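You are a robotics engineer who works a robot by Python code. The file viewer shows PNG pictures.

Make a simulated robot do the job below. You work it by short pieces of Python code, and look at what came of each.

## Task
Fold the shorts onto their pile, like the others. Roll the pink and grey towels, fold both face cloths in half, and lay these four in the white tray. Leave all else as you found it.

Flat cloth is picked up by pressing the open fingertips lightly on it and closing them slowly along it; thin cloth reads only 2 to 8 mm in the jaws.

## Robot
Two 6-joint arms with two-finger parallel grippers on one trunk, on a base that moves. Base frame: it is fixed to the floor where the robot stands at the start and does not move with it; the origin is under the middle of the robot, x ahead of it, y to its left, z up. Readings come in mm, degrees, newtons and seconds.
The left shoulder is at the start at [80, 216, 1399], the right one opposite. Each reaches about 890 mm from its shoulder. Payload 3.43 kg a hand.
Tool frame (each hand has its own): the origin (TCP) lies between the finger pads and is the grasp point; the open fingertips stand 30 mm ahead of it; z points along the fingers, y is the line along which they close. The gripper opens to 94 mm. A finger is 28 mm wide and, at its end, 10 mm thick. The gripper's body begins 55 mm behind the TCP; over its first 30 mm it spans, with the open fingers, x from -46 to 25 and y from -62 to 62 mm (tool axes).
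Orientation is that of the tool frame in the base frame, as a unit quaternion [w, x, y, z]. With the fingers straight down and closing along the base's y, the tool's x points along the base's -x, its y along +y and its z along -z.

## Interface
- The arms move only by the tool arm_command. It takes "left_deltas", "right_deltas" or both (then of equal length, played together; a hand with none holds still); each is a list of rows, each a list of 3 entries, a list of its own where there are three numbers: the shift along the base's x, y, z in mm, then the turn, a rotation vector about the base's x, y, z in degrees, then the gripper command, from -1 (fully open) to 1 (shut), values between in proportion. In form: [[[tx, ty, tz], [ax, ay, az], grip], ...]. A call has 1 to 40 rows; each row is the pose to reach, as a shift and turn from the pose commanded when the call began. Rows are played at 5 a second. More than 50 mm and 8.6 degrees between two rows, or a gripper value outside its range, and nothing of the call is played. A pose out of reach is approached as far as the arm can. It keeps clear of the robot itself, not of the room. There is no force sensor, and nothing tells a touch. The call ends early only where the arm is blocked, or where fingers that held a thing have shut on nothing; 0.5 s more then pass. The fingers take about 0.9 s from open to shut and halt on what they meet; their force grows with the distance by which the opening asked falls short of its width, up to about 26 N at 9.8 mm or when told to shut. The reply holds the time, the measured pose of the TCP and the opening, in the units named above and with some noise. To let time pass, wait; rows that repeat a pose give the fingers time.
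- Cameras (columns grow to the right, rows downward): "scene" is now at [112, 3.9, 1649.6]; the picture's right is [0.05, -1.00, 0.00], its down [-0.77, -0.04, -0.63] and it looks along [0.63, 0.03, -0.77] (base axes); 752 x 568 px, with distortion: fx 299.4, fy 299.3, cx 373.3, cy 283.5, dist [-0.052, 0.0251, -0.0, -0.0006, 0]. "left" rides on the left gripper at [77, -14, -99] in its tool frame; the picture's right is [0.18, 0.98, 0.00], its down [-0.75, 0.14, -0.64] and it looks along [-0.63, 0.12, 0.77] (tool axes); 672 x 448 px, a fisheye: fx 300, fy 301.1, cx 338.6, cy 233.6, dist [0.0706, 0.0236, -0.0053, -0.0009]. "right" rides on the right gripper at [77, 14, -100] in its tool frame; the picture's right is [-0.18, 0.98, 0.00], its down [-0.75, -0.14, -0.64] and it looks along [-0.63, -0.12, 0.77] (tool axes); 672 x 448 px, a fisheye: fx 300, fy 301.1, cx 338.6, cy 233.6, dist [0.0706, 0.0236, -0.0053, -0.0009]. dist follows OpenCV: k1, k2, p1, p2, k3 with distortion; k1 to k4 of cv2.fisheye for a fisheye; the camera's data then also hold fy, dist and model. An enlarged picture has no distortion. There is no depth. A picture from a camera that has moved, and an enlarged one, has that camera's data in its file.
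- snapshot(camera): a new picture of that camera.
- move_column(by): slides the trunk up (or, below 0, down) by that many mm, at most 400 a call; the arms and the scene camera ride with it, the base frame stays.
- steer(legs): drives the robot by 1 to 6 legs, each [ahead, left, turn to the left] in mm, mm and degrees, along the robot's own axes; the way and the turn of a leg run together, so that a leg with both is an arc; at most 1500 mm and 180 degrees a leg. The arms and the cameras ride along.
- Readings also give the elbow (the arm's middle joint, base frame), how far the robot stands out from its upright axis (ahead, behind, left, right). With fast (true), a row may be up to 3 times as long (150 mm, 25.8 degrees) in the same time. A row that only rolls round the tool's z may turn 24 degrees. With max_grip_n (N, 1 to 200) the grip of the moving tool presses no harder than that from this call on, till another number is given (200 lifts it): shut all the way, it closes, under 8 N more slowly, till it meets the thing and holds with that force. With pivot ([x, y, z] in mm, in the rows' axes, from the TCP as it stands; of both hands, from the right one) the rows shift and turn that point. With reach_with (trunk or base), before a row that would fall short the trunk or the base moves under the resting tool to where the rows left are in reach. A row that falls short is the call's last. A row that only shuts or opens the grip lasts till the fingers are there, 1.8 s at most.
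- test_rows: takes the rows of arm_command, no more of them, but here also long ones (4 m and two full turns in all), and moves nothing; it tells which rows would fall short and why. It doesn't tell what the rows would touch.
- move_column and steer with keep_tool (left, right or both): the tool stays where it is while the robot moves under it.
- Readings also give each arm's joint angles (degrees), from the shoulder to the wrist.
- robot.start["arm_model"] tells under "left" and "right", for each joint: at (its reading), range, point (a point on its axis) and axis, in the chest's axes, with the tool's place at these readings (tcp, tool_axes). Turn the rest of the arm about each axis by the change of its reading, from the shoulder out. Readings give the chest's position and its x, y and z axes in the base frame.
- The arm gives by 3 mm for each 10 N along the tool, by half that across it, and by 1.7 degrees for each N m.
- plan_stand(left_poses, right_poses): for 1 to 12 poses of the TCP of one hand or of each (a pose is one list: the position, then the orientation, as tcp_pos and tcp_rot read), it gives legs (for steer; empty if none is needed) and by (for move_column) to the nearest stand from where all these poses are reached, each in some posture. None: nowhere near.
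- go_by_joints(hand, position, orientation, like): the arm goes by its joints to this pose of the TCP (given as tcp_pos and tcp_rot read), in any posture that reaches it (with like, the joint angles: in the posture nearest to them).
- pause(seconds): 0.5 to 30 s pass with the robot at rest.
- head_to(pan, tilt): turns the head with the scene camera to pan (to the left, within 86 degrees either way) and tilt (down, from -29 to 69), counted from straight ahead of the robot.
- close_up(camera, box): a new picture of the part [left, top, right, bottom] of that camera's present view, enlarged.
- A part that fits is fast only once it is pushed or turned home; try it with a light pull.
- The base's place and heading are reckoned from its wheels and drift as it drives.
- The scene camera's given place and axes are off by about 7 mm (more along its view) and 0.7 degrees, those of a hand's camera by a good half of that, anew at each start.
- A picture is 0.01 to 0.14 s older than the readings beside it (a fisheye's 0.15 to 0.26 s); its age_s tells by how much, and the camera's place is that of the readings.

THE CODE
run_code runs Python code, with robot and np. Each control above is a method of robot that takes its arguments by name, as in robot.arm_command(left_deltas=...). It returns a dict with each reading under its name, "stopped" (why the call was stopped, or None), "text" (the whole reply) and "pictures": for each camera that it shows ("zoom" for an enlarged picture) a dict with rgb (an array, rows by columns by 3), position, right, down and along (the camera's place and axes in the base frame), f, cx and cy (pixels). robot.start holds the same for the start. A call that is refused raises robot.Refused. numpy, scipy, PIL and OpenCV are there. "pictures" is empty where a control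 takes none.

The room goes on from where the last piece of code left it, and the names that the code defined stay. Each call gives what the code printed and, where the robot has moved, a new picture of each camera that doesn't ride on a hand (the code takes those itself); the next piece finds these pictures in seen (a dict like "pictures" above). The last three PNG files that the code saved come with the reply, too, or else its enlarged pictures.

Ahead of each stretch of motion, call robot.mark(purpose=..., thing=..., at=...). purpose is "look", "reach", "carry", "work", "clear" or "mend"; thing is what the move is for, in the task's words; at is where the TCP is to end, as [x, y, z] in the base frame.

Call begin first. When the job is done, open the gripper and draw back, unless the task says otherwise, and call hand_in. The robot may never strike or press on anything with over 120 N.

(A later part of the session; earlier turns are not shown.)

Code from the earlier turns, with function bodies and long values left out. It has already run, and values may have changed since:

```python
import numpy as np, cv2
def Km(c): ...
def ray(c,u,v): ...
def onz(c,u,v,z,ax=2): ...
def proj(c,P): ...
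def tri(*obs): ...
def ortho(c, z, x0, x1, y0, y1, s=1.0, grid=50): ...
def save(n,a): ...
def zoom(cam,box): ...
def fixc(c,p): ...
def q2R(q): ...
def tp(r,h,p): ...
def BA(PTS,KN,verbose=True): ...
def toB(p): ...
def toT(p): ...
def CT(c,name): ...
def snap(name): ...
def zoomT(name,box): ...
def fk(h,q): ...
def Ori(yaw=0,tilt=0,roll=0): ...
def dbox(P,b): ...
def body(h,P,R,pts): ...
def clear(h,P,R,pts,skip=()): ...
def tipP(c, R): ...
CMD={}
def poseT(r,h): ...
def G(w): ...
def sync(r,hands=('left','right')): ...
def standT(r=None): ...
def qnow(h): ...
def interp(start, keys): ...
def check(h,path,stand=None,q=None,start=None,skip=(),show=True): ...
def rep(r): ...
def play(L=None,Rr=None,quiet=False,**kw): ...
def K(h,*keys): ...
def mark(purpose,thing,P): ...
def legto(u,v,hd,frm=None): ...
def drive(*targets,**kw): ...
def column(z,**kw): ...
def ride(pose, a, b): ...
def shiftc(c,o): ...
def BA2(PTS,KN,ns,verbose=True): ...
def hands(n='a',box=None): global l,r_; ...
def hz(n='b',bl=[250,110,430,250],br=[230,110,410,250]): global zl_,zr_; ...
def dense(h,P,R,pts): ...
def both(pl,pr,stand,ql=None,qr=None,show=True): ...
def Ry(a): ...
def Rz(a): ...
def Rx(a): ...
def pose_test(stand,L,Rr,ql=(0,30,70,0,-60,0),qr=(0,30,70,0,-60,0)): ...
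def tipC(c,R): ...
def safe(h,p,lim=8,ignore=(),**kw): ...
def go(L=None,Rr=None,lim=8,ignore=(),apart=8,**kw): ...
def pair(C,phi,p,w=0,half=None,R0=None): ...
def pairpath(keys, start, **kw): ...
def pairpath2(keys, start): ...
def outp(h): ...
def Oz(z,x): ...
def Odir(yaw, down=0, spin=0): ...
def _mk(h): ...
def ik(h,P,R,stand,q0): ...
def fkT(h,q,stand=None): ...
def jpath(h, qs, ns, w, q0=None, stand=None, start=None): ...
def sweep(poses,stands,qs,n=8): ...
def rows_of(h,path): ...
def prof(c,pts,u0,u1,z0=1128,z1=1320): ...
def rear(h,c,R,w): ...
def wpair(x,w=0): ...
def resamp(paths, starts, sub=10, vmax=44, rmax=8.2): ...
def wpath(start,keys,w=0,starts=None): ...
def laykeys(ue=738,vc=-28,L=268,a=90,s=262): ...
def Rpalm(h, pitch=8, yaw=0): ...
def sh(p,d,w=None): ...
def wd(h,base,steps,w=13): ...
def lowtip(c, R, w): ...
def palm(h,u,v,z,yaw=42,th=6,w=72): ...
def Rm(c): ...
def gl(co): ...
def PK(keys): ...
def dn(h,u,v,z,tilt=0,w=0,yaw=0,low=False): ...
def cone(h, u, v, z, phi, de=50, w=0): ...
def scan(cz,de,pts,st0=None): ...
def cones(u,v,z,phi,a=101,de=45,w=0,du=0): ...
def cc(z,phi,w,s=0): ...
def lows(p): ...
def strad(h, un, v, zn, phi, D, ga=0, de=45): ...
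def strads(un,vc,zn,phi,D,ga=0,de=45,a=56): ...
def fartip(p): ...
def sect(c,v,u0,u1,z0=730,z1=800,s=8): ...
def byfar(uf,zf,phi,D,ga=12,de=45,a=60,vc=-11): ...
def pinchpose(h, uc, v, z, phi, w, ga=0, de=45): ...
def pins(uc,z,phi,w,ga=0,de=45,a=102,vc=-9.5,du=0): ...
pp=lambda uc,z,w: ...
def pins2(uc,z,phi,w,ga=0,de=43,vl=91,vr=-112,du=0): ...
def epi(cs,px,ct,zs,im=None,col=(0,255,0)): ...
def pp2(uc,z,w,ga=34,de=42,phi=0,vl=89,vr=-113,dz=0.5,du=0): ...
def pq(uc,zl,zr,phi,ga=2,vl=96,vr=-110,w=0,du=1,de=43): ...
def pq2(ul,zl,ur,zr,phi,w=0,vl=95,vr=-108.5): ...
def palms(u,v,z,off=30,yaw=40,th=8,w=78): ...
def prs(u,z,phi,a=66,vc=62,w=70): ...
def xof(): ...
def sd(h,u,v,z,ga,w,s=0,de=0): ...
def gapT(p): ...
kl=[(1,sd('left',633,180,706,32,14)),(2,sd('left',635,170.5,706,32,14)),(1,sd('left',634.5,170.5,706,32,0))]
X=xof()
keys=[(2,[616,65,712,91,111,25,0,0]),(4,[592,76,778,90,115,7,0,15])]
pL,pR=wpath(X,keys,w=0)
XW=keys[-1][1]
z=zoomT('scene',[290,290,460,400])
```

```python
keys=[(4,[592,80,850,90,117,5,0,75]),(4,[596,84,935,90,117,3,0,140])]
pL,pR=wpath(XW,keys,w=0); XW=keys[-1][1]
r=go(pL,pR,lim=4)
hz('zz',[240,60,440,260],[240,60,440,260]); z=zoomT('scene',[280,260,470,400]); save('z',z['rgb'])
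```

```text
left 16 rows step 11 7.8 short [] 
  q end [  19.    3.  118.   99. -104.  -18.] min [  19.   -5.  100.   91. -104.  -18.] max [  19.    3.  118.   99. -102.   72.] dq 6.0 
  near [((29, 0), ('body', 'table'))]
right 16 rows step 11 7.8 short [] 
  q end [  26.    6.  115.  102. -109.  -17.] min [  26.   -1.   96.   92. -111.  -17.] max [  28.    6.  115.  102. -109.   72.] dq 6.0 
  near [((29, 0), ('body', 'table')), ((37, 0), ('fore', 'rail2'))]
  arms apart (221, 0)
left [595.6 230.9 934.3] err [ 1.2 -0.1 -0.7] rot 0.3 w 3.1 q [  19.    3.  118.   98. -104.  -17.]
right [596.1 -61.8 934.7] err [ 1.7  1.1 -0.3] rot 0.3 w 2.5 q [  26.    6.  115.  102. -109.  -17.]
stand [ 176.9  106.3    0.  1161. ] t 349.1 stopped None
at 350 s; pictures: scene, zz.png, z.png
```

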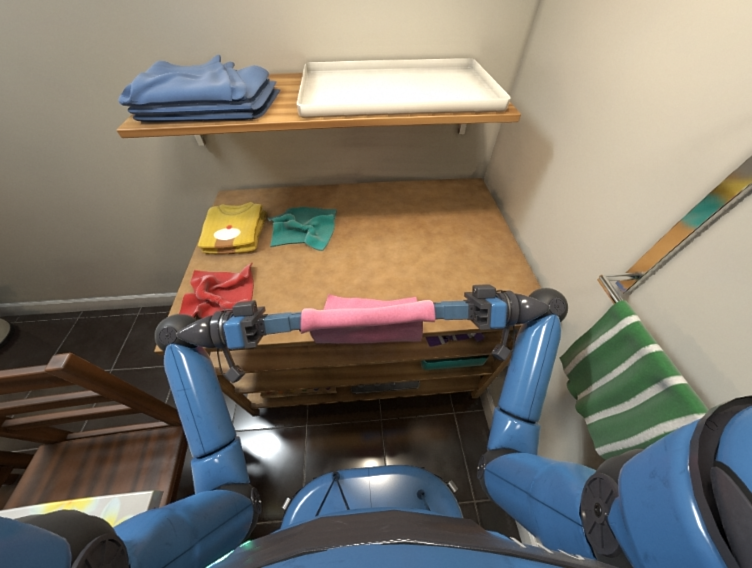

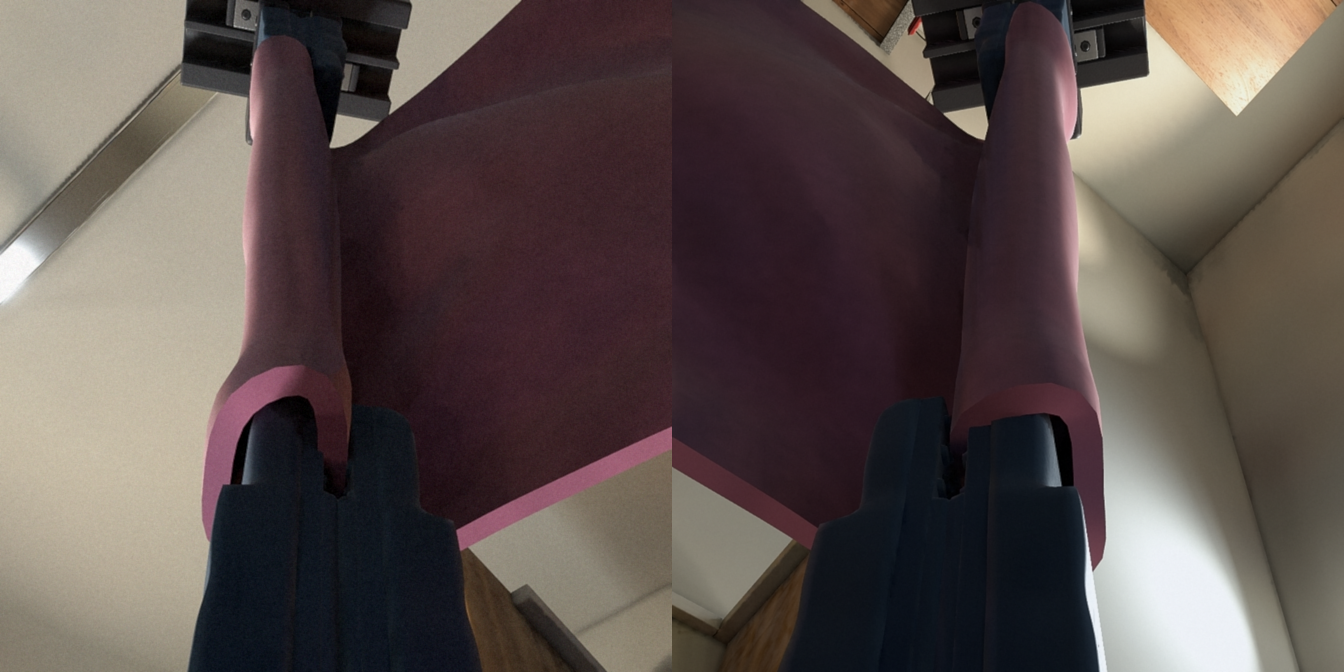

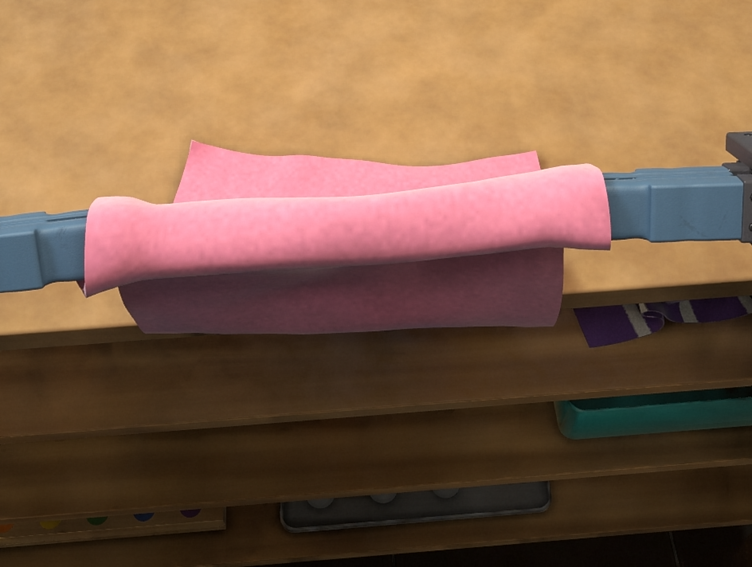

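```python
keys=[(4,[600,84,1020,90,117,3,0,200]),(4,[604,80,1100,90,117,3,0,255])]
pL,pR=wpath(XW,keys,w=0); XW=keys[-1][1]
r=go(pL,pR,lim=4)
hz('zz',[240,60,440,260],[240,60,440,260]); z=zoomT('scene',[250,230,500,420]); save('z',z['rgb'])
```

```text
left 15 rows step 11 7.7 short [] 
  q end [  18.   22.  130.  103.  -97. -103.] min [  18.    4.  120.   99. -103. -103.] max [ 19.  22. 130. 103. -97. -23.] dq 6.0 
  near []
right 15 rows step 11 7.7 short [] 
  q end [  26.   24.  126.  110. -101. -103.] min [  26.    6.  116.  103. -109. -103.] max [  26.   24.  126.  110. -101.  -23.] dq 6.0 
  near [((41, 0), ('fore', 'rail2'))]
  arms apart (224, 14)
left [ 603.5  226.6 1098.6] err [ 1.1 -0.4 -1.4] rot 0.2 w 3.1 q [  18.   22.  130.  103.  -97. -103.]
right [ 604.   -65.7 1099.6] err [ 1.6  1.3 -0.4] rot 0.4 w 2.5 q [  26.   24.  126.  110. -101. -103.]
stand [ 177.1  106.4    0.  1160.9] t 353.0 stopped None
at 355 s; pictures: scene, zz.png, z.png
```

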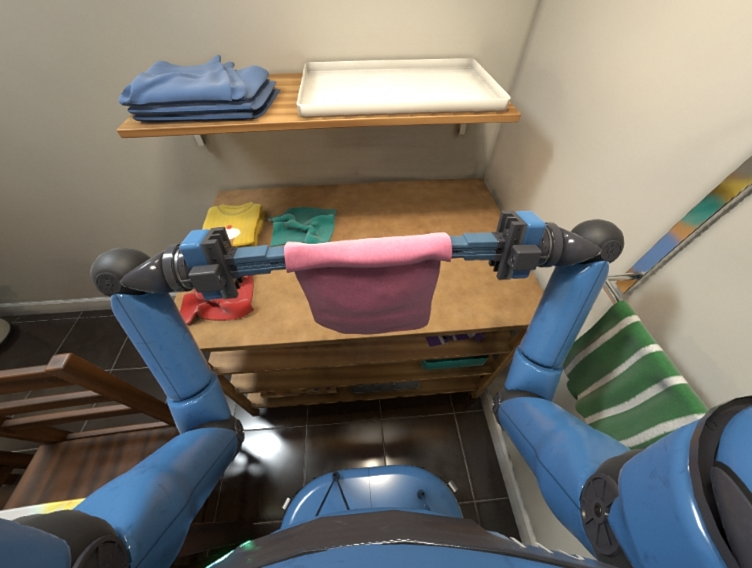

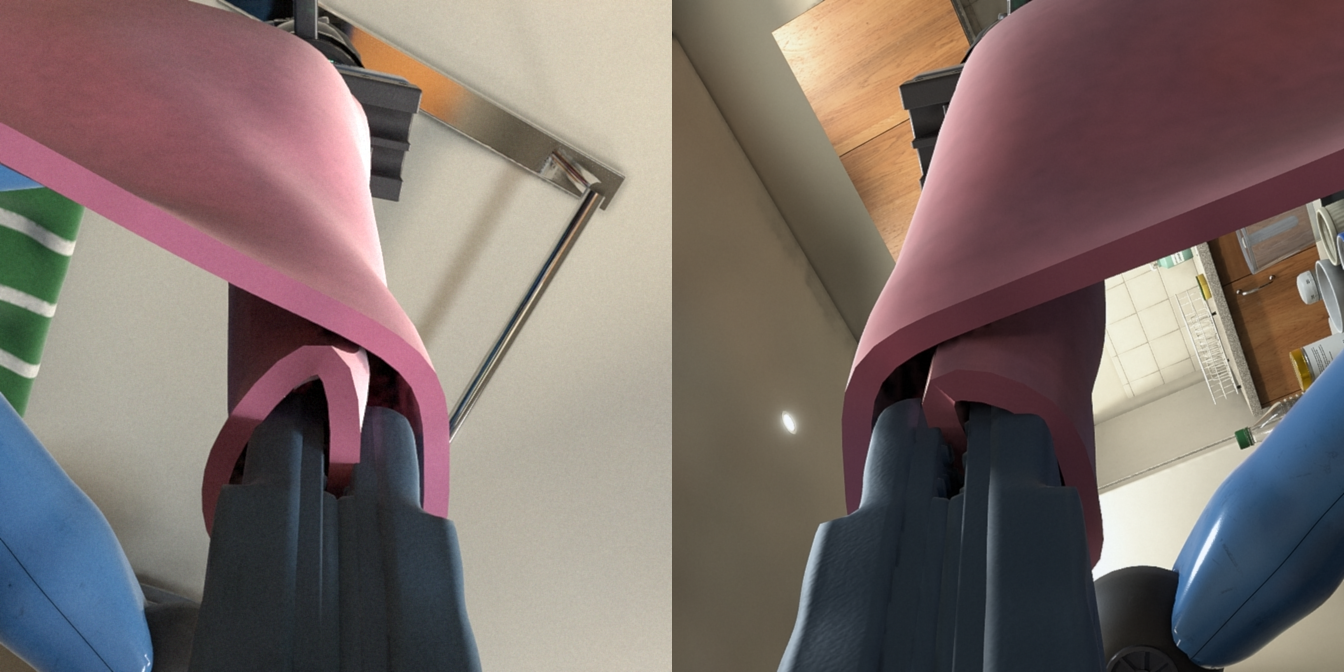

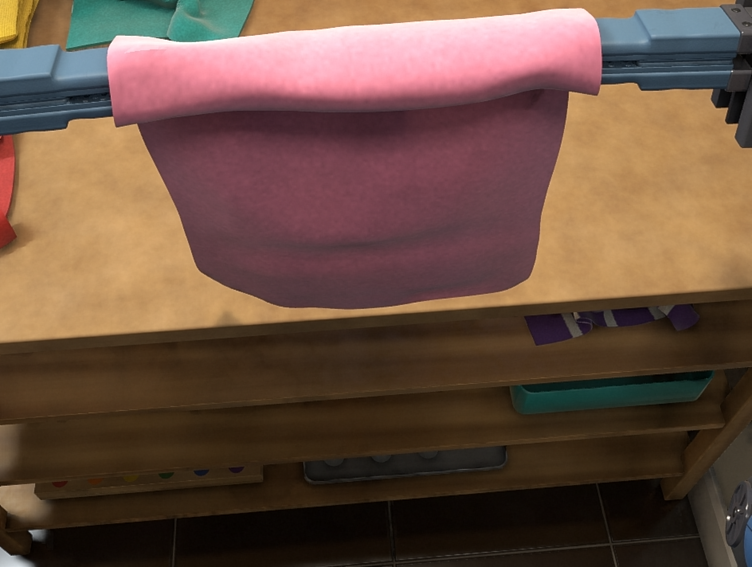

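```python
z=zoomT('scene',[250,230,500,420]); hands('a')
for px in [(200,271),(330,308),(530,282)]: print([np.round(onz(z,*px,uu,ax=0)) for uu in (615,625,635)])
st=(385,5,-0.2,1160)
for x in ([812,-21,1030,90,117,3,0,255],[930,-22,900,90,117,2,3,255],[1050,-22,778,90,117,2,21,250],[1050,-22,778,90,140,2,21,246]):
    a,b=wpair(x,0); pose_test(st,a[:2],b[:2],np.array([10,20,90,70,-90,-140.]),np.array([10,20,90,70,-90,-140.]))
```

```text
[array([615., 193., 896.]), array([625., 196., 880.]), array([635., 198., 864.])]
[array([615., 106., 830.]), array([625., 106., 812.]), array([635., 106., 793.])]
[array([615., -44., 847.]), array([625., -48., 829.]), array([635., -53., 811.])]
  left [  18.   13.  126.  102. -100. -115.] 0.0 [(53, 'upper', 'table'), (141, 'cam', 'shelf')]
  right [  26.   15.  122.  107. -105. -115.] 0.0 [(7, 'fore', 'rail2'), (41, 'fore', 'wall')]
  arms apart (224, 0)
  left [  14.   20.   91.   91. -102. -144.] 0.0 [(43, 'upper', 'table'), (147, 'body', 'shelf')]
  right [  19.   23.   87.   93. -108. -145.] 0.0 [(31, 'upper', 'rail2'), (40, 'fore', 'wall')]
  arms apart (224, 0)
  left [   9.   42.   45.   69.  -96. -165.] 0.0 [(6, 'body', 'table'), (182, 'fore', 'shelf')]
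  right [  14.   46.   38.   67.  -99. -170.] 0.0 [(6, 'body', 'table'), (42, 'upper', 'rail2')]
  arms apart (222, 0)
  left [  12.   43.   43.   68.  -97. -163.] 0.0 [(6, 'body', 'table'), (181, 'fore', 'shelf')]
  right [  16.   48.   33.   67. -100. -169.] 0.0 [(6, 'body', 'table'), (33, 'fore', 'wall')]
  arms apart (261, 0)
at 356 s; pictures: a.png
```

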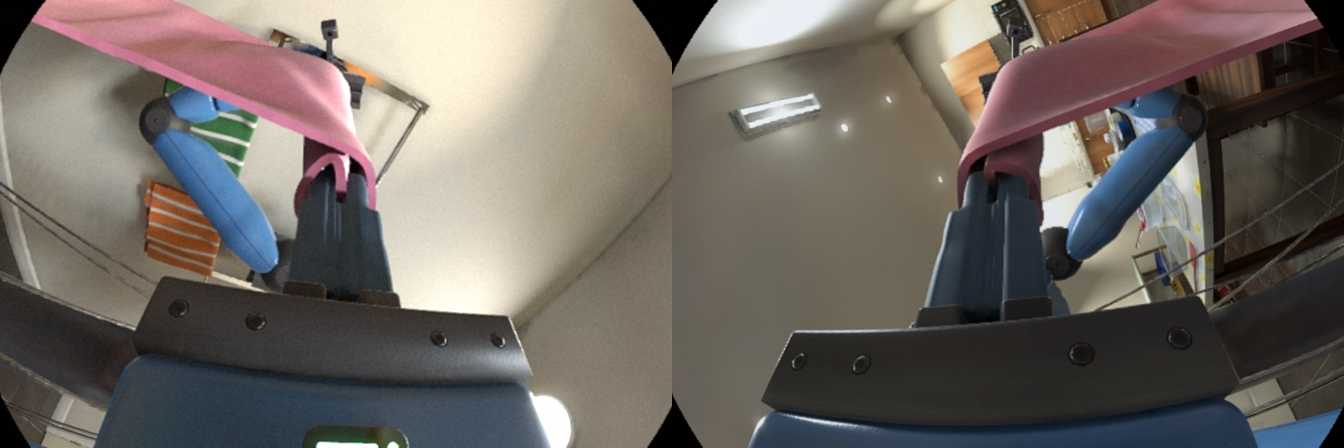

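```python
keys=[(3,[604,80,1020,90,117,3,0,255])]
pL,pR=wpath(XW,keys,w=0); XW=keys[-1][1]
mark('work','pink towel',[1045,125,790])
r=go(pL,pR,lim=4)
r=drive((385,30,-0.2)); print(r['stopped']); assert not r['stopped']
X=xof(); X[7]%=360; print(np.round(X,1))
keys=[(4,[905,-8,925,90,117,2,3,255]),(4,[990,-17,840,90,117,2,10,254])]
pL,pR=wpath(X,keys,w=0); XW=keys[-1][1]
r=go(pL,pR,lim=4)
z=zoomT('scene',[270,220,490,400]); save('z',z['rgb'])
c=snap('scene'); save('o',ortho(c,745,700,1000,-220,200,1.6,50)); hands('a')
```

```text
left 3 rows step 27 0.0 short [] 
  q end [  18.   11.  125.  101. -100. -117.] min [  18.   11.  125.  101. -100. -117.] max [  18.   18.  129.  103.  -98. -107.] dq 5.0 
  near []
right 3 rows step 27 0.0 short [] 
  q end [  26.   14.  122.  107. -106. -117.] min [  26.   14.  122.  107. -106. -117.] max [  26.   20.  125.  109. -103. -108.] dq 5.0 
  near []
  arms apart (224, 2)
left [ 603.4  226.8 1018.4] err [ 1.  -0.2 -1.6] rot 0.2 w 3.1 q [  18.   11.  125.  101. -100. -117.]
right [ 604.1  -65.6 1019.3] err [ 1.6  1.4 -0.7] rot 0.2 w 2.5 q [  26.   14.  121.  107. -106. -117.]
stand [ 176.9  106.2    0.  1161. ] t 357.0 stopped None
left [ 814.8  147.8 1018.4] err [0. 0. 0.] rot 0.0 w 3.1 q [  18.   12.  125.  101. -100. -117.]
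right [ 814.1 -144.9 1018.2] err [0. 0. 0.] rot 0.0 w 2.5 q [  26.   14.  121.  107. -106. -117.]
stand [ 387.9   29.4   -0.3 1161.1] t 359.4 stopped None
None
[ 815.9    1.5 1018.3   89.9  116.4    2.7    0.   254.8]
left 8 rows step 33 2.2 short [] 
  q end [  10.   28.   73.   81.  -99. -155.] min [  10.   12.   73.   81. -101. -155.] max [  17.   28.  119.   99.  -99. -123.] dq 7.0 
  near [((42, 4), ('upper', 'table'))]
right 8 rows step 33 2.2 short [] 
  q end [  19.   32.   65.   82. -108. -159.] min [  19.   15.   65.   82. -109. -159.] max [  24.   32.  115.  104. -107. -123.] dq 8.0 
  near [((35, 0), ('fore', 'rail2'))]
  arms apart (223, 0)
left [987.2 129.  845. ] err [-1.8 -0.5 -0.2] rot 0.4 w 3.1 q [  10.   28.   73.   82.  -99. -155.]
right [ 987.2 -162.4  846.1] err [-1.7  1.1  0.9] rot 0.1 w 2.5 q [  19.   32.   66.   82. -108. -159.]
stand [ 386.2   30.    -0.3 1161.1] t 362.1 stopped None
at 362 s; pictures: scene, z.png, o.png, a.png
```

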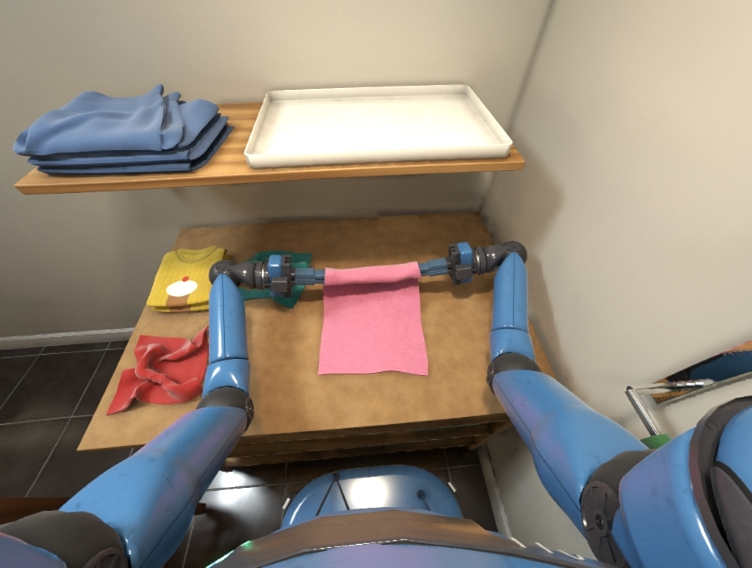

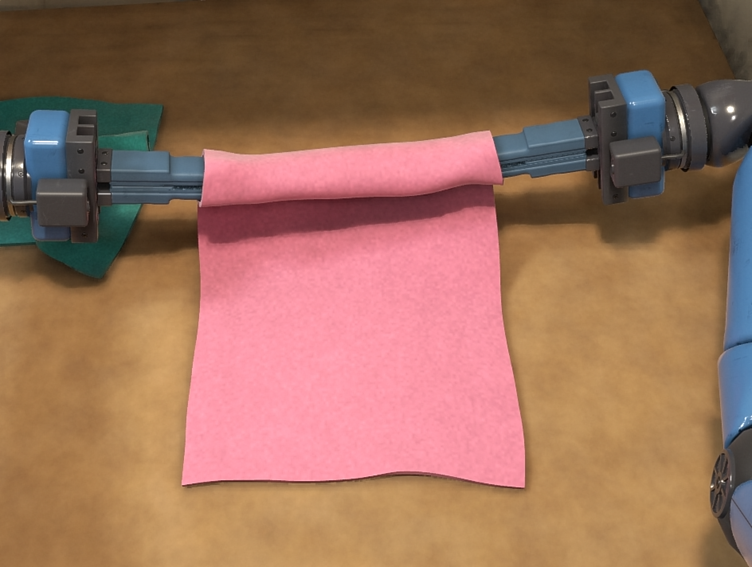

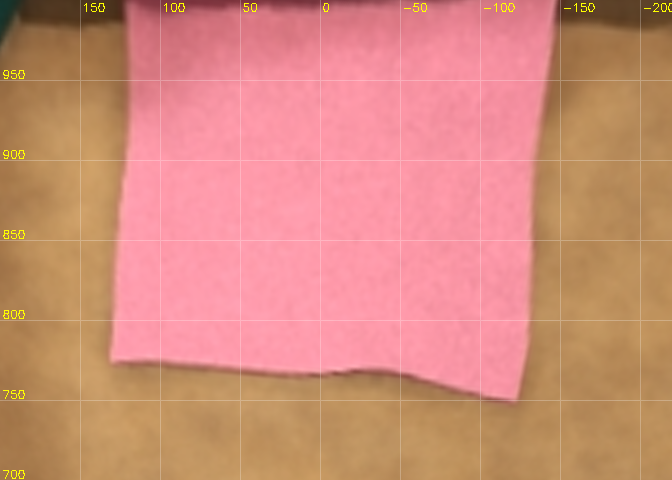

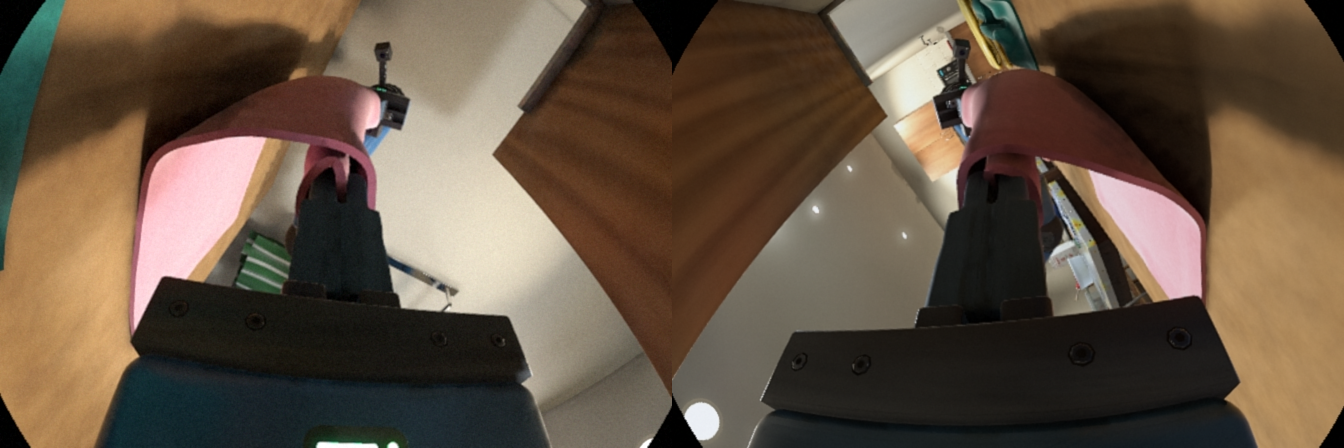

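```python
keys=[(3,[1040,-14,797,90,117,3,17,252]),(2,[1064,-12,778,90,117,4,21,250])]
pL,pR=wpath(XW,keys,w=0); XW=keys[-1][1]
r=go(pL,pR,lim=2)
hz('zz',[220,70,460,270],[220,70,460,270]); z=zoomT('scene',[290,230,460,350]); save('z',z['rgb'])
save('sec',np.hstack([sect(zl_,118,1020,1105,735,810),sect(zr_,-140,1020,1105,735,810)]))
```

```text
left 5 rows step 24 2.6 short [] 
  q end [   8.   43.   44.   69.  -92. -165.] min [   8.   31.   44.   69.  -98. -165.] max [   9.   43.   66.   78.  -92. -158.] dq 6.0 
  near [((6, 4), ('body', 'table'))]
right 5 rows step 24 2.6 short [(3, 3), (4, 11)] 
  q end [  15.   50.   30.   67.  -97. -174.] min [  15.   36.   30.   67. -106. -174.] max [  18.   50.   58.   78.  -97. -163.] dq 7.0 
  near [((6, 4), ('body', 'table'))]
  arms apart (222, 4)
NOT PLAYED
Traceback (most recent call last):
  File "code184", line 3, in <module>
    r=go(pL,pR,lim=2)
  File "code59", line 20, in go
    if not ok: print('NOT PLAYED'); raise SystemExit
                                    ^^^^^^^^^^^^^^^^
SystemExit
at 362 s; pictures: none, as the robot has not moved
```

```python
X0=[990,-17,840,90,117,2,10,254]
keys=[(3,[1040,-12,797,90,117,6,17,252]),(2,[1063,-9,778,90,117,9,21,249])]
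pL,pR=wpath(X0,keys,w=0); XW=keys[-1][1]
r=go(pL,pR,lim=2)
hz('zz',[220,70,460,270],[220,70,460,270]); z=zoomT('scene',[290,230,460,350]); save('z',z['rgb'])
save('sec',np.hstack([sect(zl_,121,1020,1105,735,810),sect(zr_,-138,1020,1105,735,810)]))
```

```text
left 5 rows step 24 3.3 short [] 
  q end [   8.   37.   53.   69.  -89. -158.] min [   8.   31.   53.   69.  -97. -160.] max [  10.   37.   67.   78.  -89. -157.] dq 5.0 
  near [((6, 4), ('body', 'table'))]
right 5 rows step 24 3.3 short [] 
  q end [  15.   42.   45.   69.  -95. -164.] min [  15.   35.   45.   69. -106. -166.] max [  18.   42.   59.   78.  -95. -162.] dq 5.0 
  near [((6, 4), ('body', 'table'))]
  arms apart (222, 4)
left [1056.1  134.2  789.3] err [-2.5 -1.4  0.5] rot 0.8 w 3.1 q [   8.   37.   54.   70.  -90. -158.]
right [1056.4 -151.3  789.1] err [-2.3  2.3  0.3] rot 0.5 w 2.5 q [  15.   42.   45.   69.  -95. -164.]
stand [ 385.8   30.    -0.3 1161.1] t 363.7 stopped None
at 364 s; pictures: scene, zz.png, z.png, sec.png
```

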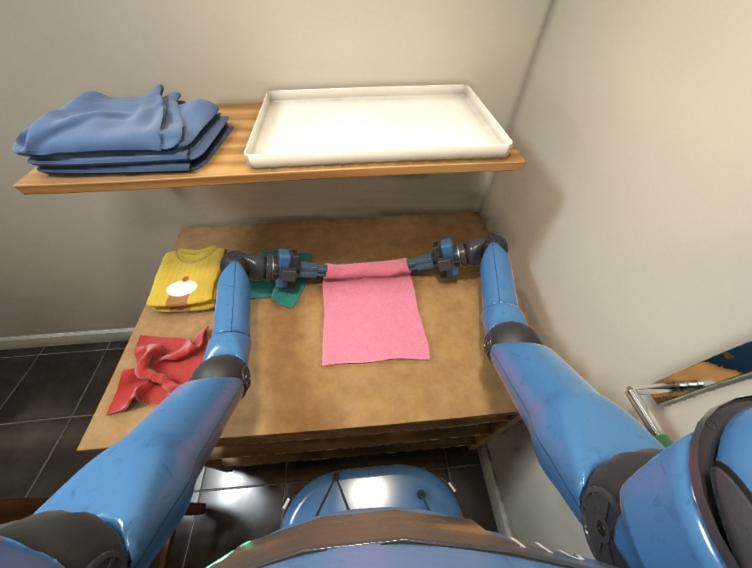

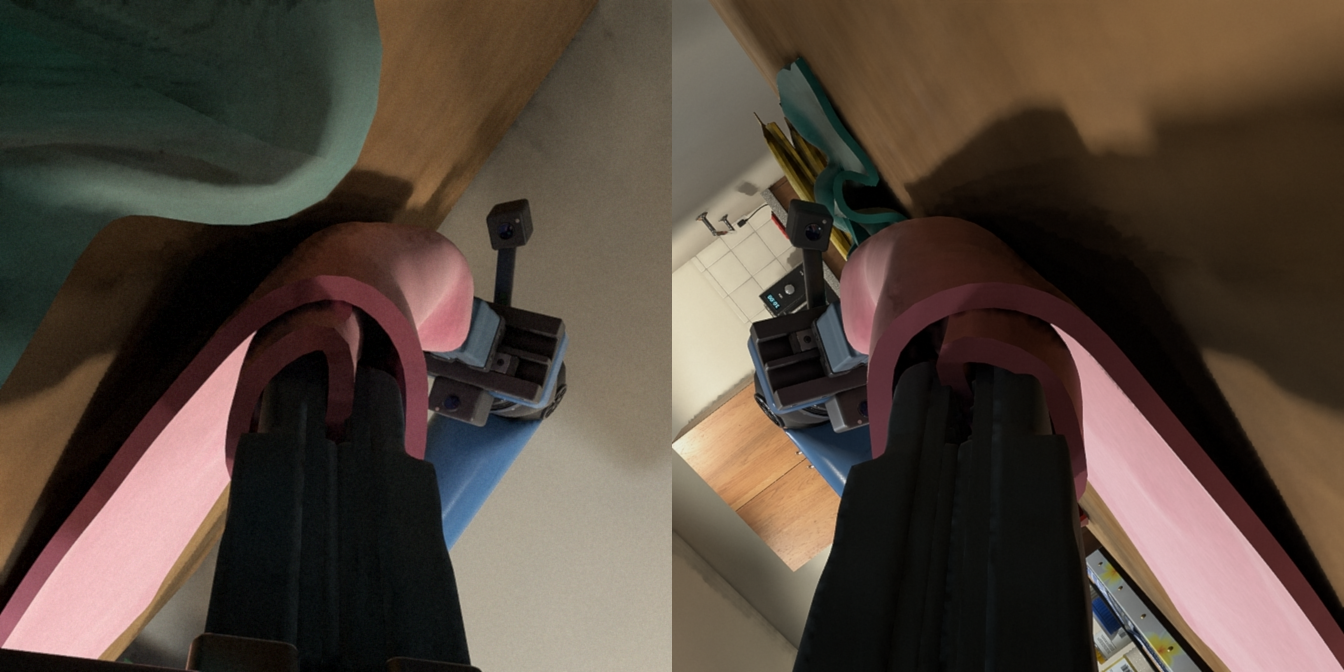

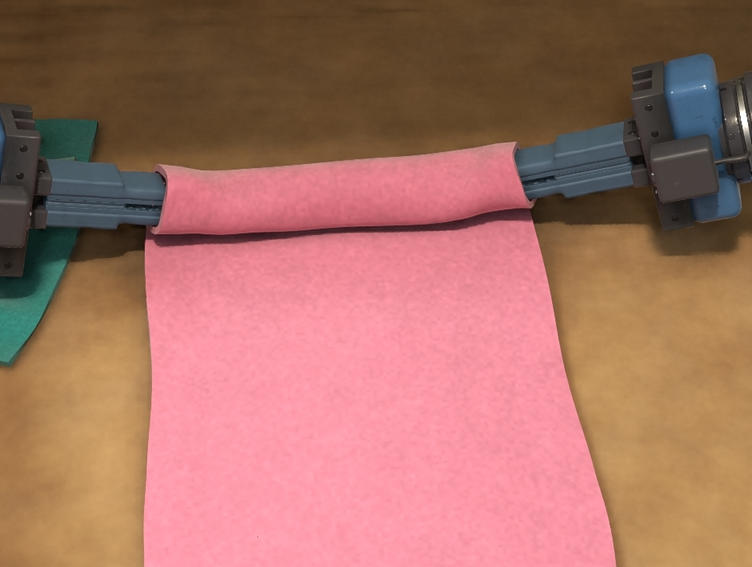

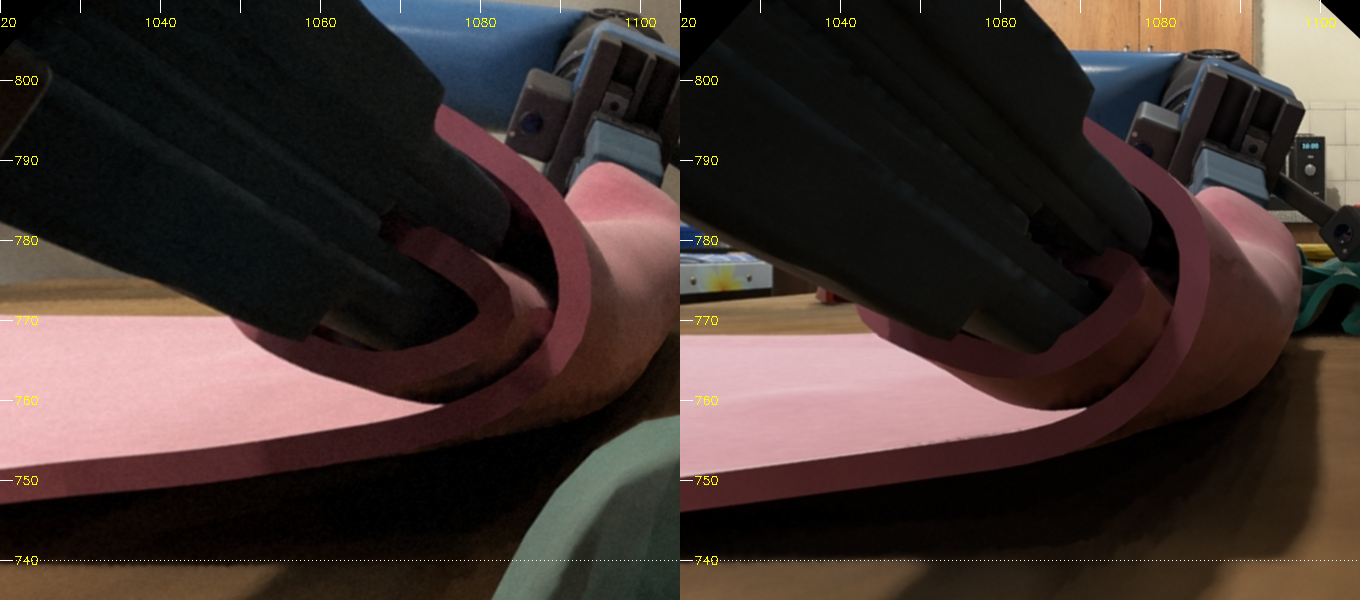

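```python
L0,R0=wpair(XW)
pL=[sh(L0,(0,-1.5,0)),sh(L0,(0,-2,-2)),sh(L0,(0,-2,-2))]
pR=wd('right',R0,[(-2,0,0),(6,0,0),(16,1,1),(30,4,2)],w=8.5)
mark('clear','pink towel',pR[-1][0])
r=go(pL,pR,lim=2)
hz('zz',[220,70,460,270],[240,50,440,220]); z=zoomT('scene',[290,230,460,350]); save('z',z['rgb'])
save('sec',np.hstack([sect(zl_,121,1020,1105,735,810),sect(zr_,-136,1020,1105,735,810)]))
```

```text
left 3 rows step 2 0.0 short [] 
  q end [   8.   37.   53.   69.  -89. -158.] min [   8.   37.   53.   69.  -89. -158.] max [   8.   37.   53.   69.  -89. -158.] dq 0.0 
  near [((4, 1), ('body', 'table'))]
right 4 rows step 14 1.0 short [] 
  q end [  18.   45.   41.   68.  -97. -165.] min [  15.   42.   41.   68.  -97. -165.] max [  18.   45.   45.   69.  -95. -164.] dq 2.0 
  near [((6, 0), ('body', 'table')), ((41, 3), ('fore', 'wall'))]
  arms apart (218, 0)
left [1057.2  134.5  787.2] err [-1.5  0.9  0.4] rot 0.5 w 3.1 q [   8.   37.   53.   69.  -89. -158.]
right [1056.6 -183.9  793.4] err [-2.1 -0.3  0.6] rot 0.2 w 9.3 q [  18.   44.   42.   68.  -97. -164.]
stand [ 385.9   29.8   -0.3 1161.1] t 365.0 stopped None
at 365 s; pictures: scene, zz.png, z.png, sec.png
```

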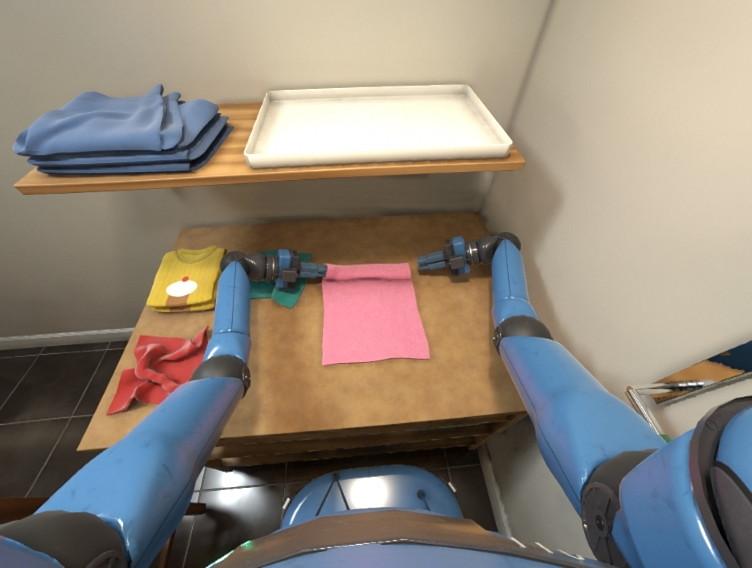

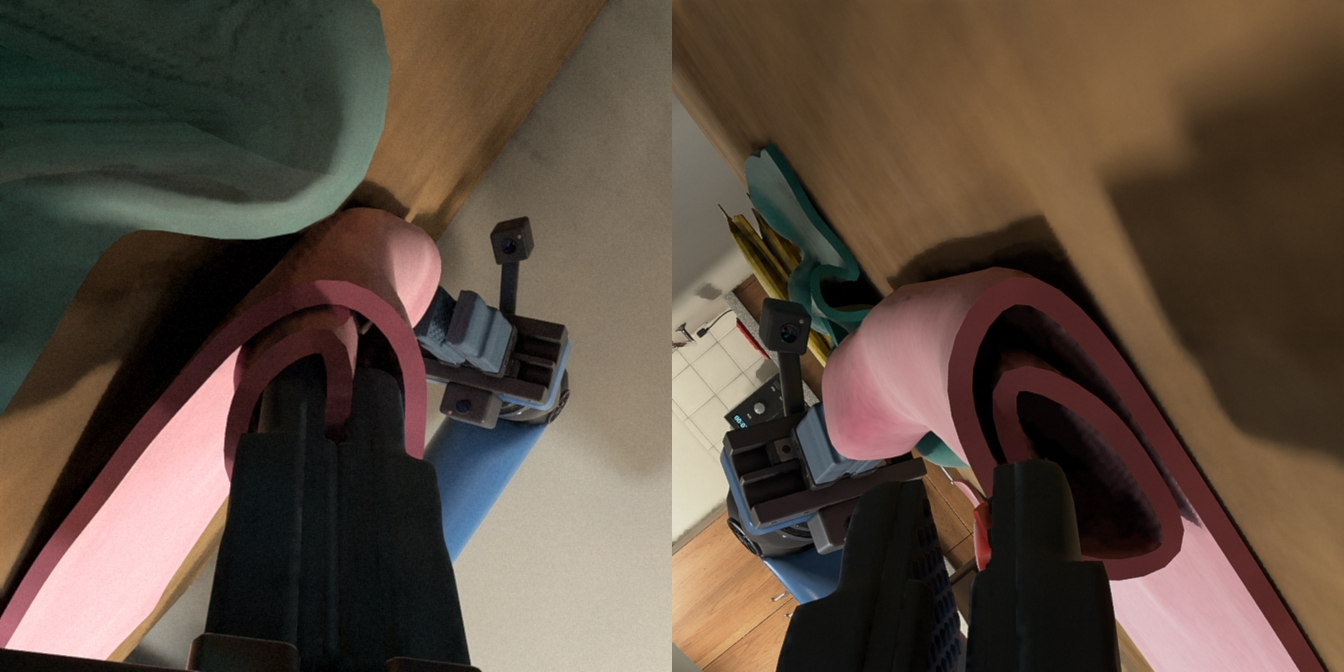

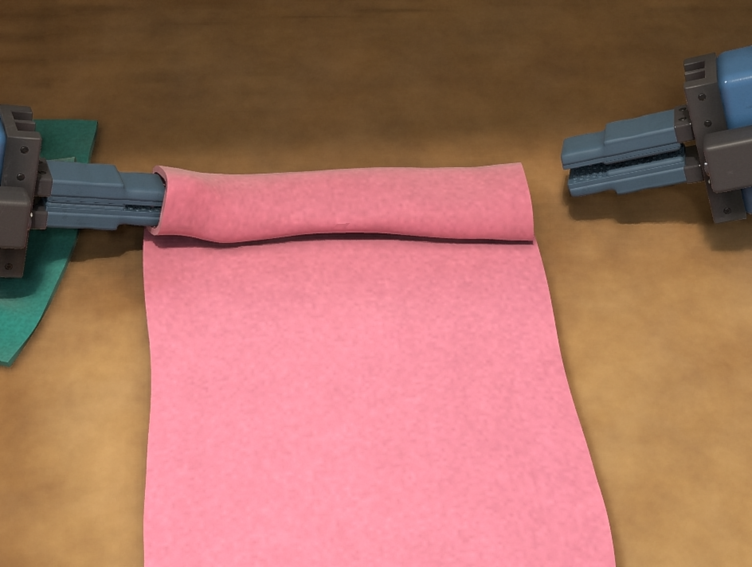

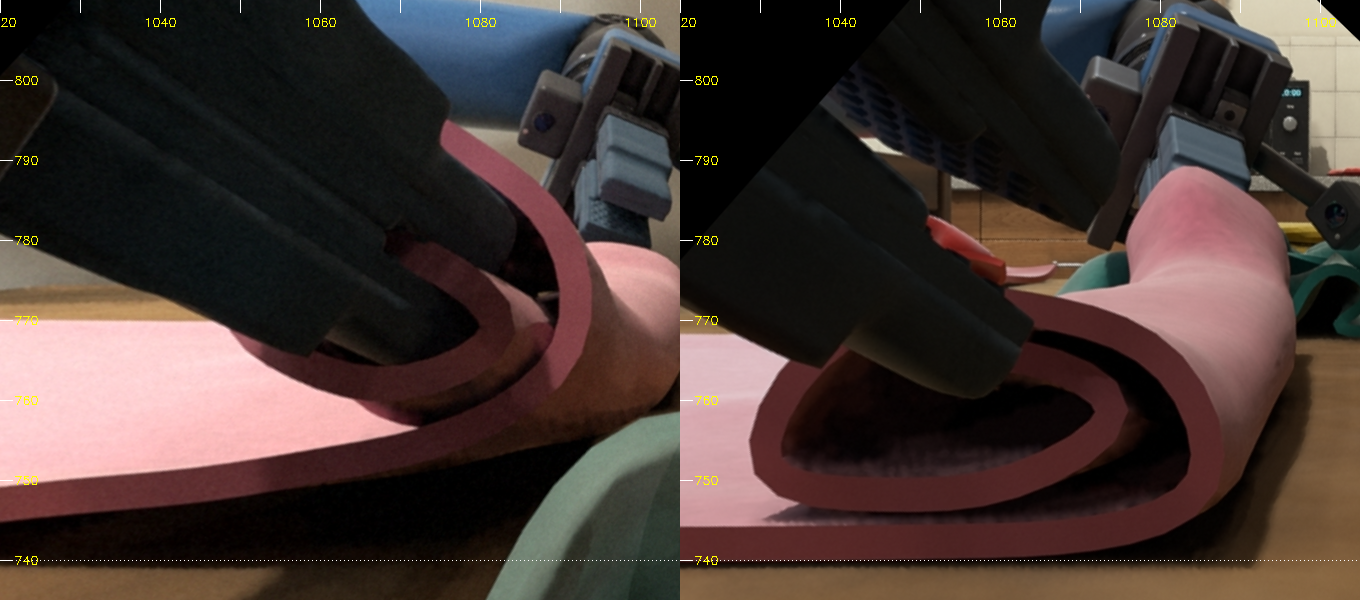

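```python
pL=wd('left',CMD['left'],[(1,0,0),(7,0,0),(18,3,0),(30,10,0)],w=8.5)
mark('clear','pink towel',pL[-1][0])
r=go(pL,None,lim=2)
hz('zz',[240,50,440,220],[240,50,440,220]); z=zoomT('scene',[290,230,460,350]); save('z',z['rgb'])
save('sec',np.hstack([sect(zl_,119,1020,1105,735,810),sect(zr_,-136,1020,1105,735,810)]))
for px in [(170,243),(250,240),(340,236),(440,238),(520,240)]: print('near',onz(z,*px,752))
for px in [(170,180),(250,176),(340,170),(440,168),(520,164)]: print('far',onz(z,*px,767))
```

```text
left 4 rows step 14 0 short [] 
  q end [  11.   38.   53.   69.  -92. -158.] min [   8.   37.   52.   69.  -92. -159.] max [  11.   38.   53.   69.  -89. -158.] dq 1.0 
  near [((4, 0), ('body', 'table'))]
  arms apart (251, 0)
left [1057.   163.8  797.4] err [-1.6  0.1  0.6] rot 0.4 w 7.8 q [  11.   38.   54.   69.  -92. -158.]
right [1056.6 -183.3  793.5] err [-2.   0.4  0.7] rot 0.2 w 9.3 q [  18.   44.   42.   68.  -97. -164.]
stand [ 385.9   30.    -0.3 1161.1] t 366.2 stopped None
near [1045.   105.7  752. ]
near [1042.8   53.9  752. ]
near [1040.9   -4.6  752. ]
near [1033.5  -69.2  752. ]
near [1027.2 -120.8  752. ]
far [1086.1  104.   767. ]
far [1084.9   51.4  767. ]
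far [1084.9   -8.2  767. ]
far [1080.7  -74.4  767. ]
far [1079.5 -127.9  767. ]
at 366 s; pictures: scene, zz.png, z.png, sec.png
```

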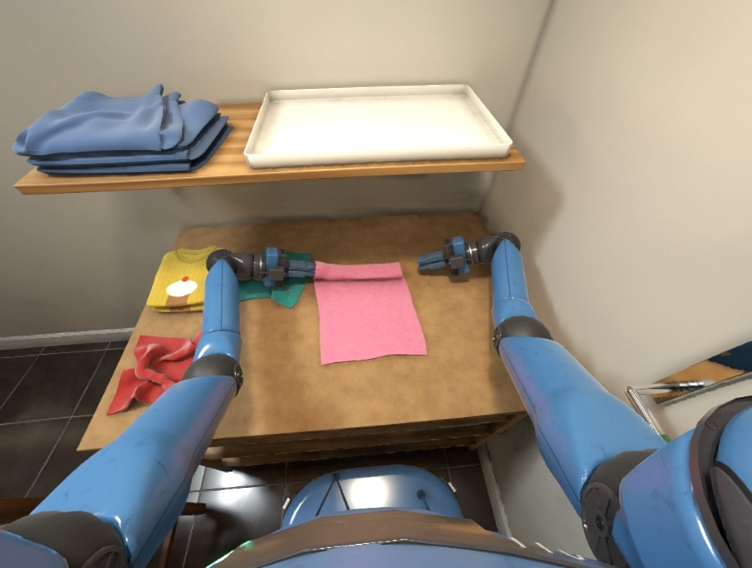

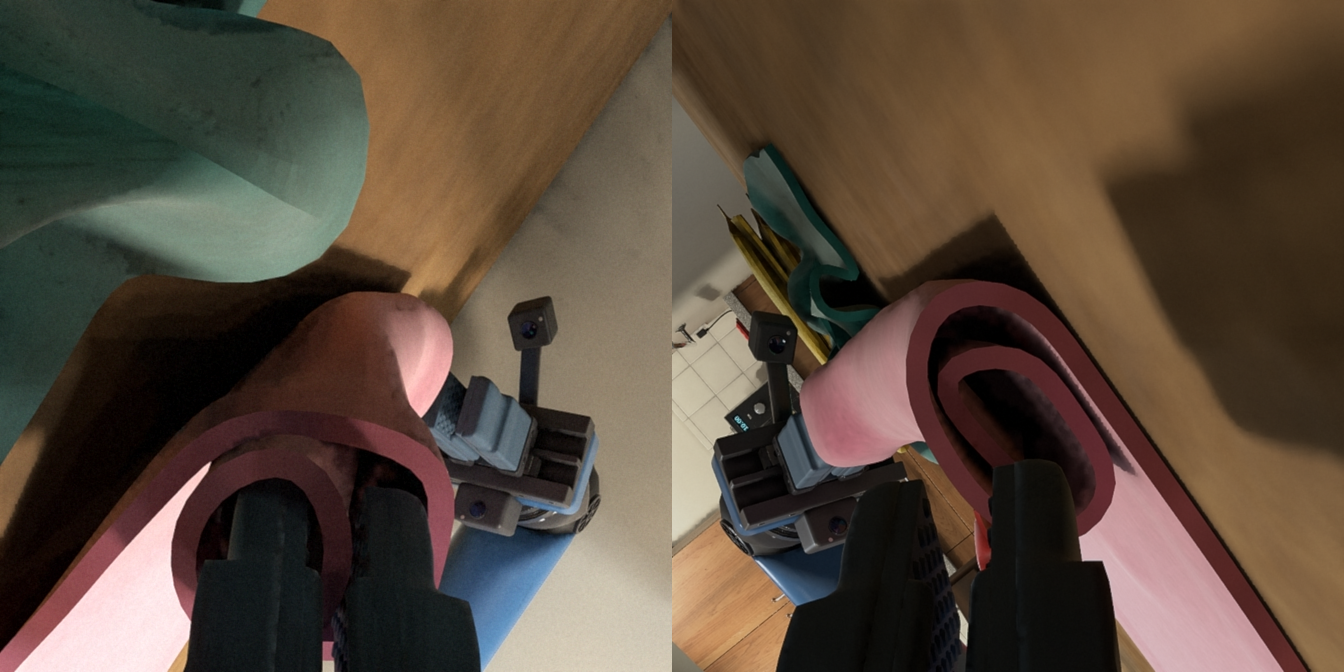

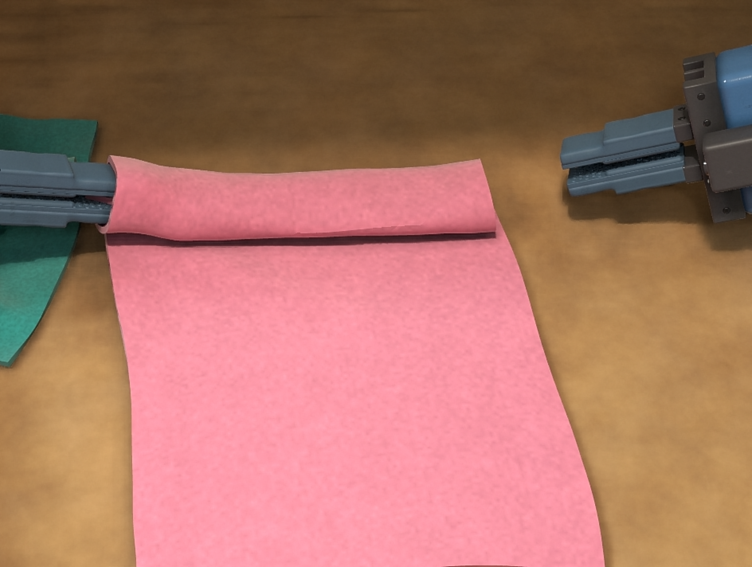

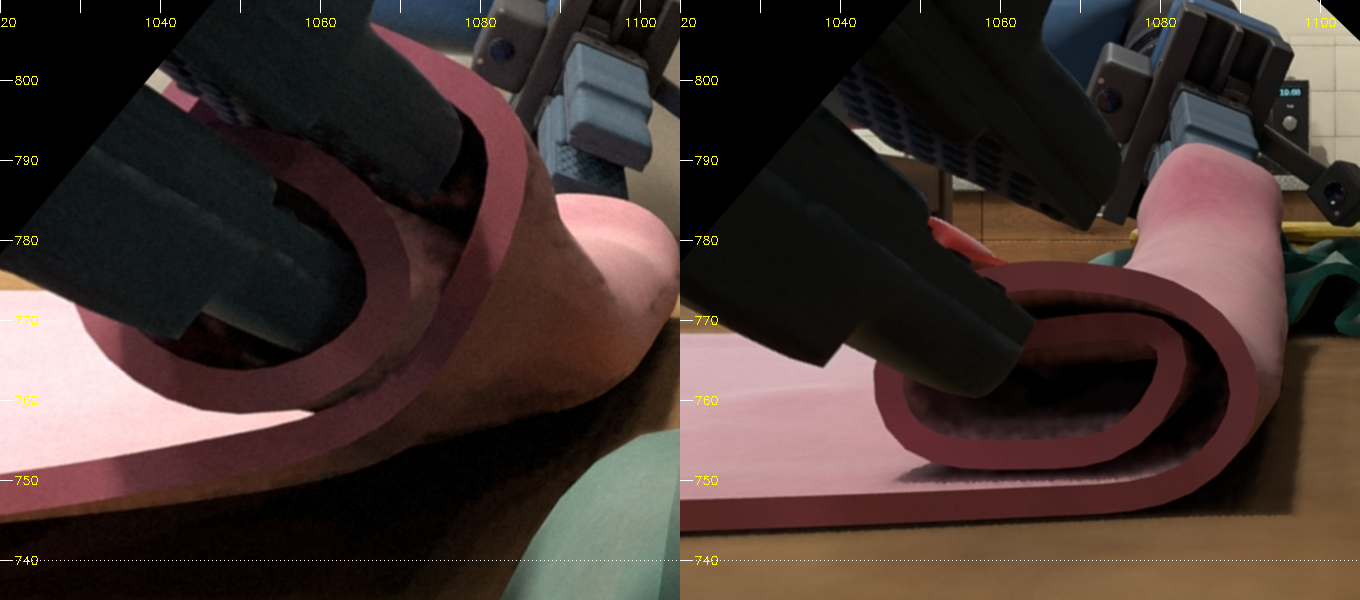

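```python
hp=lambda u,v,z,w=30,phi=54: strad('right',u,v,z,phi,w,6,48)
pR=K('right',(3,*hp(1012,-70,775,20,60)),(3,*hp(1020,62,756)),(1,*hp(1020,66,742.8)),(4,*hp(1020,44,742.8)))
n0=7
L1=CMD['left']
pL=[list(L1)]*n0+wd('left',L1,[(2,-2,0),(8,-3,0),(16,-1,0),(24,4,0)],w=8.5)
print([lows(p).tolist() for p in pR])
mark('mend','pink towel',pR[-1][0])
r=go(pL,pR,lim=-3)
hz('zz',[240,50,440,220],[240,50,440,220]); z=zoomT('scene',[290,230,460,350]); save('z',z['rgb'])
c=snap('scene'); save('o',ortho(c,745,760,1140,-220,200,1.6,50))
```

```text
[[771.4, 773.5, 765.8, 805.3], [774.7, 776.4, 769.2, 807.4], [774.8, 776.3, 769.8, 806.5], [771.0, 773.0, 769.7, 805.5], [764.2, 766.8, 766.6, 801.6], [755.8, 758.9, 761.8, 795.8], [742.6, 745.7, 748.6, 782.6], [742.6, 745.7, 748.6, 782.6], [742.6, 745.7, 748.6, 782.6], [742.6, 745.7, 748.6, 782.6], [742.6, 745.7, 748.6, 782.6]]
left 11 rows step 9 0 short [] 
  q end [  13.   39.   52.   69.  -94. -159.] min [  11.   38.   51.   69.  -94. -160.] max [  13.   39.   53.   69.  -92. -158.] dq 1.0 
  near [((11, 8), ('body', 'table'))]
right 11 rows step 54 12.5 short [] 
  q end [ -12.   10.   95.   43.  -51. -106.] min [ -15.    6.   74.   40.  -89. -146.] max [  16.   26.  102.   70.  -49. -102.] dq 18.0 
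  near [((0, 6), ('body', 'table'))]
  arms apart (60, 6)
Traceback (most recent call last):
  File "code188", line 8, in <module>
    r=go(pL,pR,lim=-3)
  File "code59", line 21, in go
    return play(L,Rr,**kw)
Refused: row 1 steps farther than a row can; nothing moved
at 366 s; pictures: scene
```

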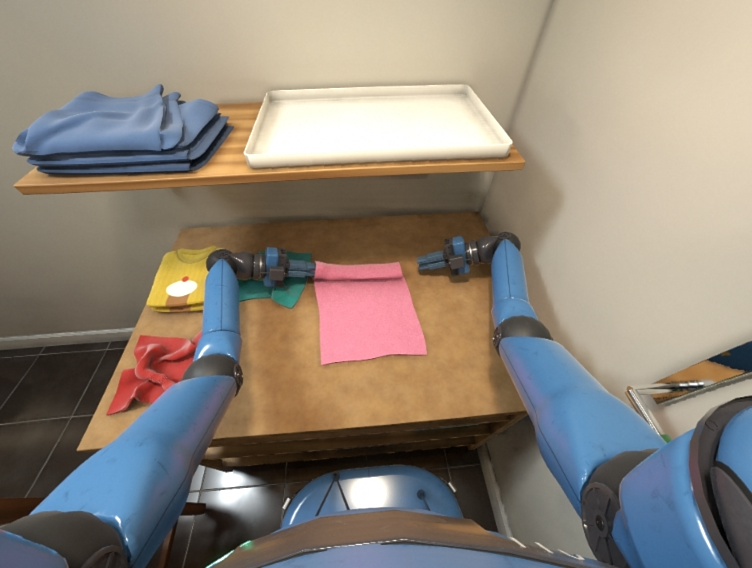

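```python
hp=lambda u,v,z,w=44,phi=54,ga=6,de=48: strad('right',u,v,z,phi,w,ga,de)
pR=K('right',(4,*hp(1008,-95,772,24,62,4,40)),(4,*hp(1018,60,757)),(1,*hp(1020,66,742.8)),(4,*hp(1020,44,742.8)))
pL=[list(L1)]*9+wd('left',L1,[(2,-2,0),(8,-3,0),(16,-1,0),(24,4,0)],w=8.5)
print([lows(p).tolist() for p in pR][-5:])
r=go(pL,pR,lim=-3)
hz('zz',[240,50,440,220],[240,50,440,220]); z=zoomT('scene',[290,230,460,350]); save('z',z['rgb'])
c=snap('scene'); save('o',ortho(c,745,760,1140,-220,200,1.6,50))
```

```text
[[742.6, 745.7, 754.2, 788.3], [742.6, 745.7, 754.2, 788.3], [742.6, 745.7, 754.2, 788.3], [742.6, 745.7, 754.2, 788.3], [742.6, 745.7, 754.2, 788.3]]
left 13 rows step 9 0 short [] 
  q end [  13.   39.   52.   69.  -94. -159.] min [  11.   38.   51.   69.  -94. -160.] max [  13.   39.   53.   69.  -92. -158.] dq 1.0 
  near [((11, 10), ('body', 'table'))]
right 13 rows step 50 7.5 short [] 
  q end [ -11.   11.   95.   43.  -51. -105.] min [ -14.    8.   64.   40.  -94. -153.] max [  18.   32.   99.   71.  -49. -101.] dq 15.0 
  near [((5, 8), ('body', 'table'))]
  arms apart (58, 8)
Traceback (most recent call last):
  File "code189", line 5, in <module>
    r=go(pL,pR,lim=-3)
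  File "code59", line 21, in go
    return play(L,Rr,**kw)
Refused: row 6 steps farther than a row can; nothing moved
at 366 s; pictures: scene
```

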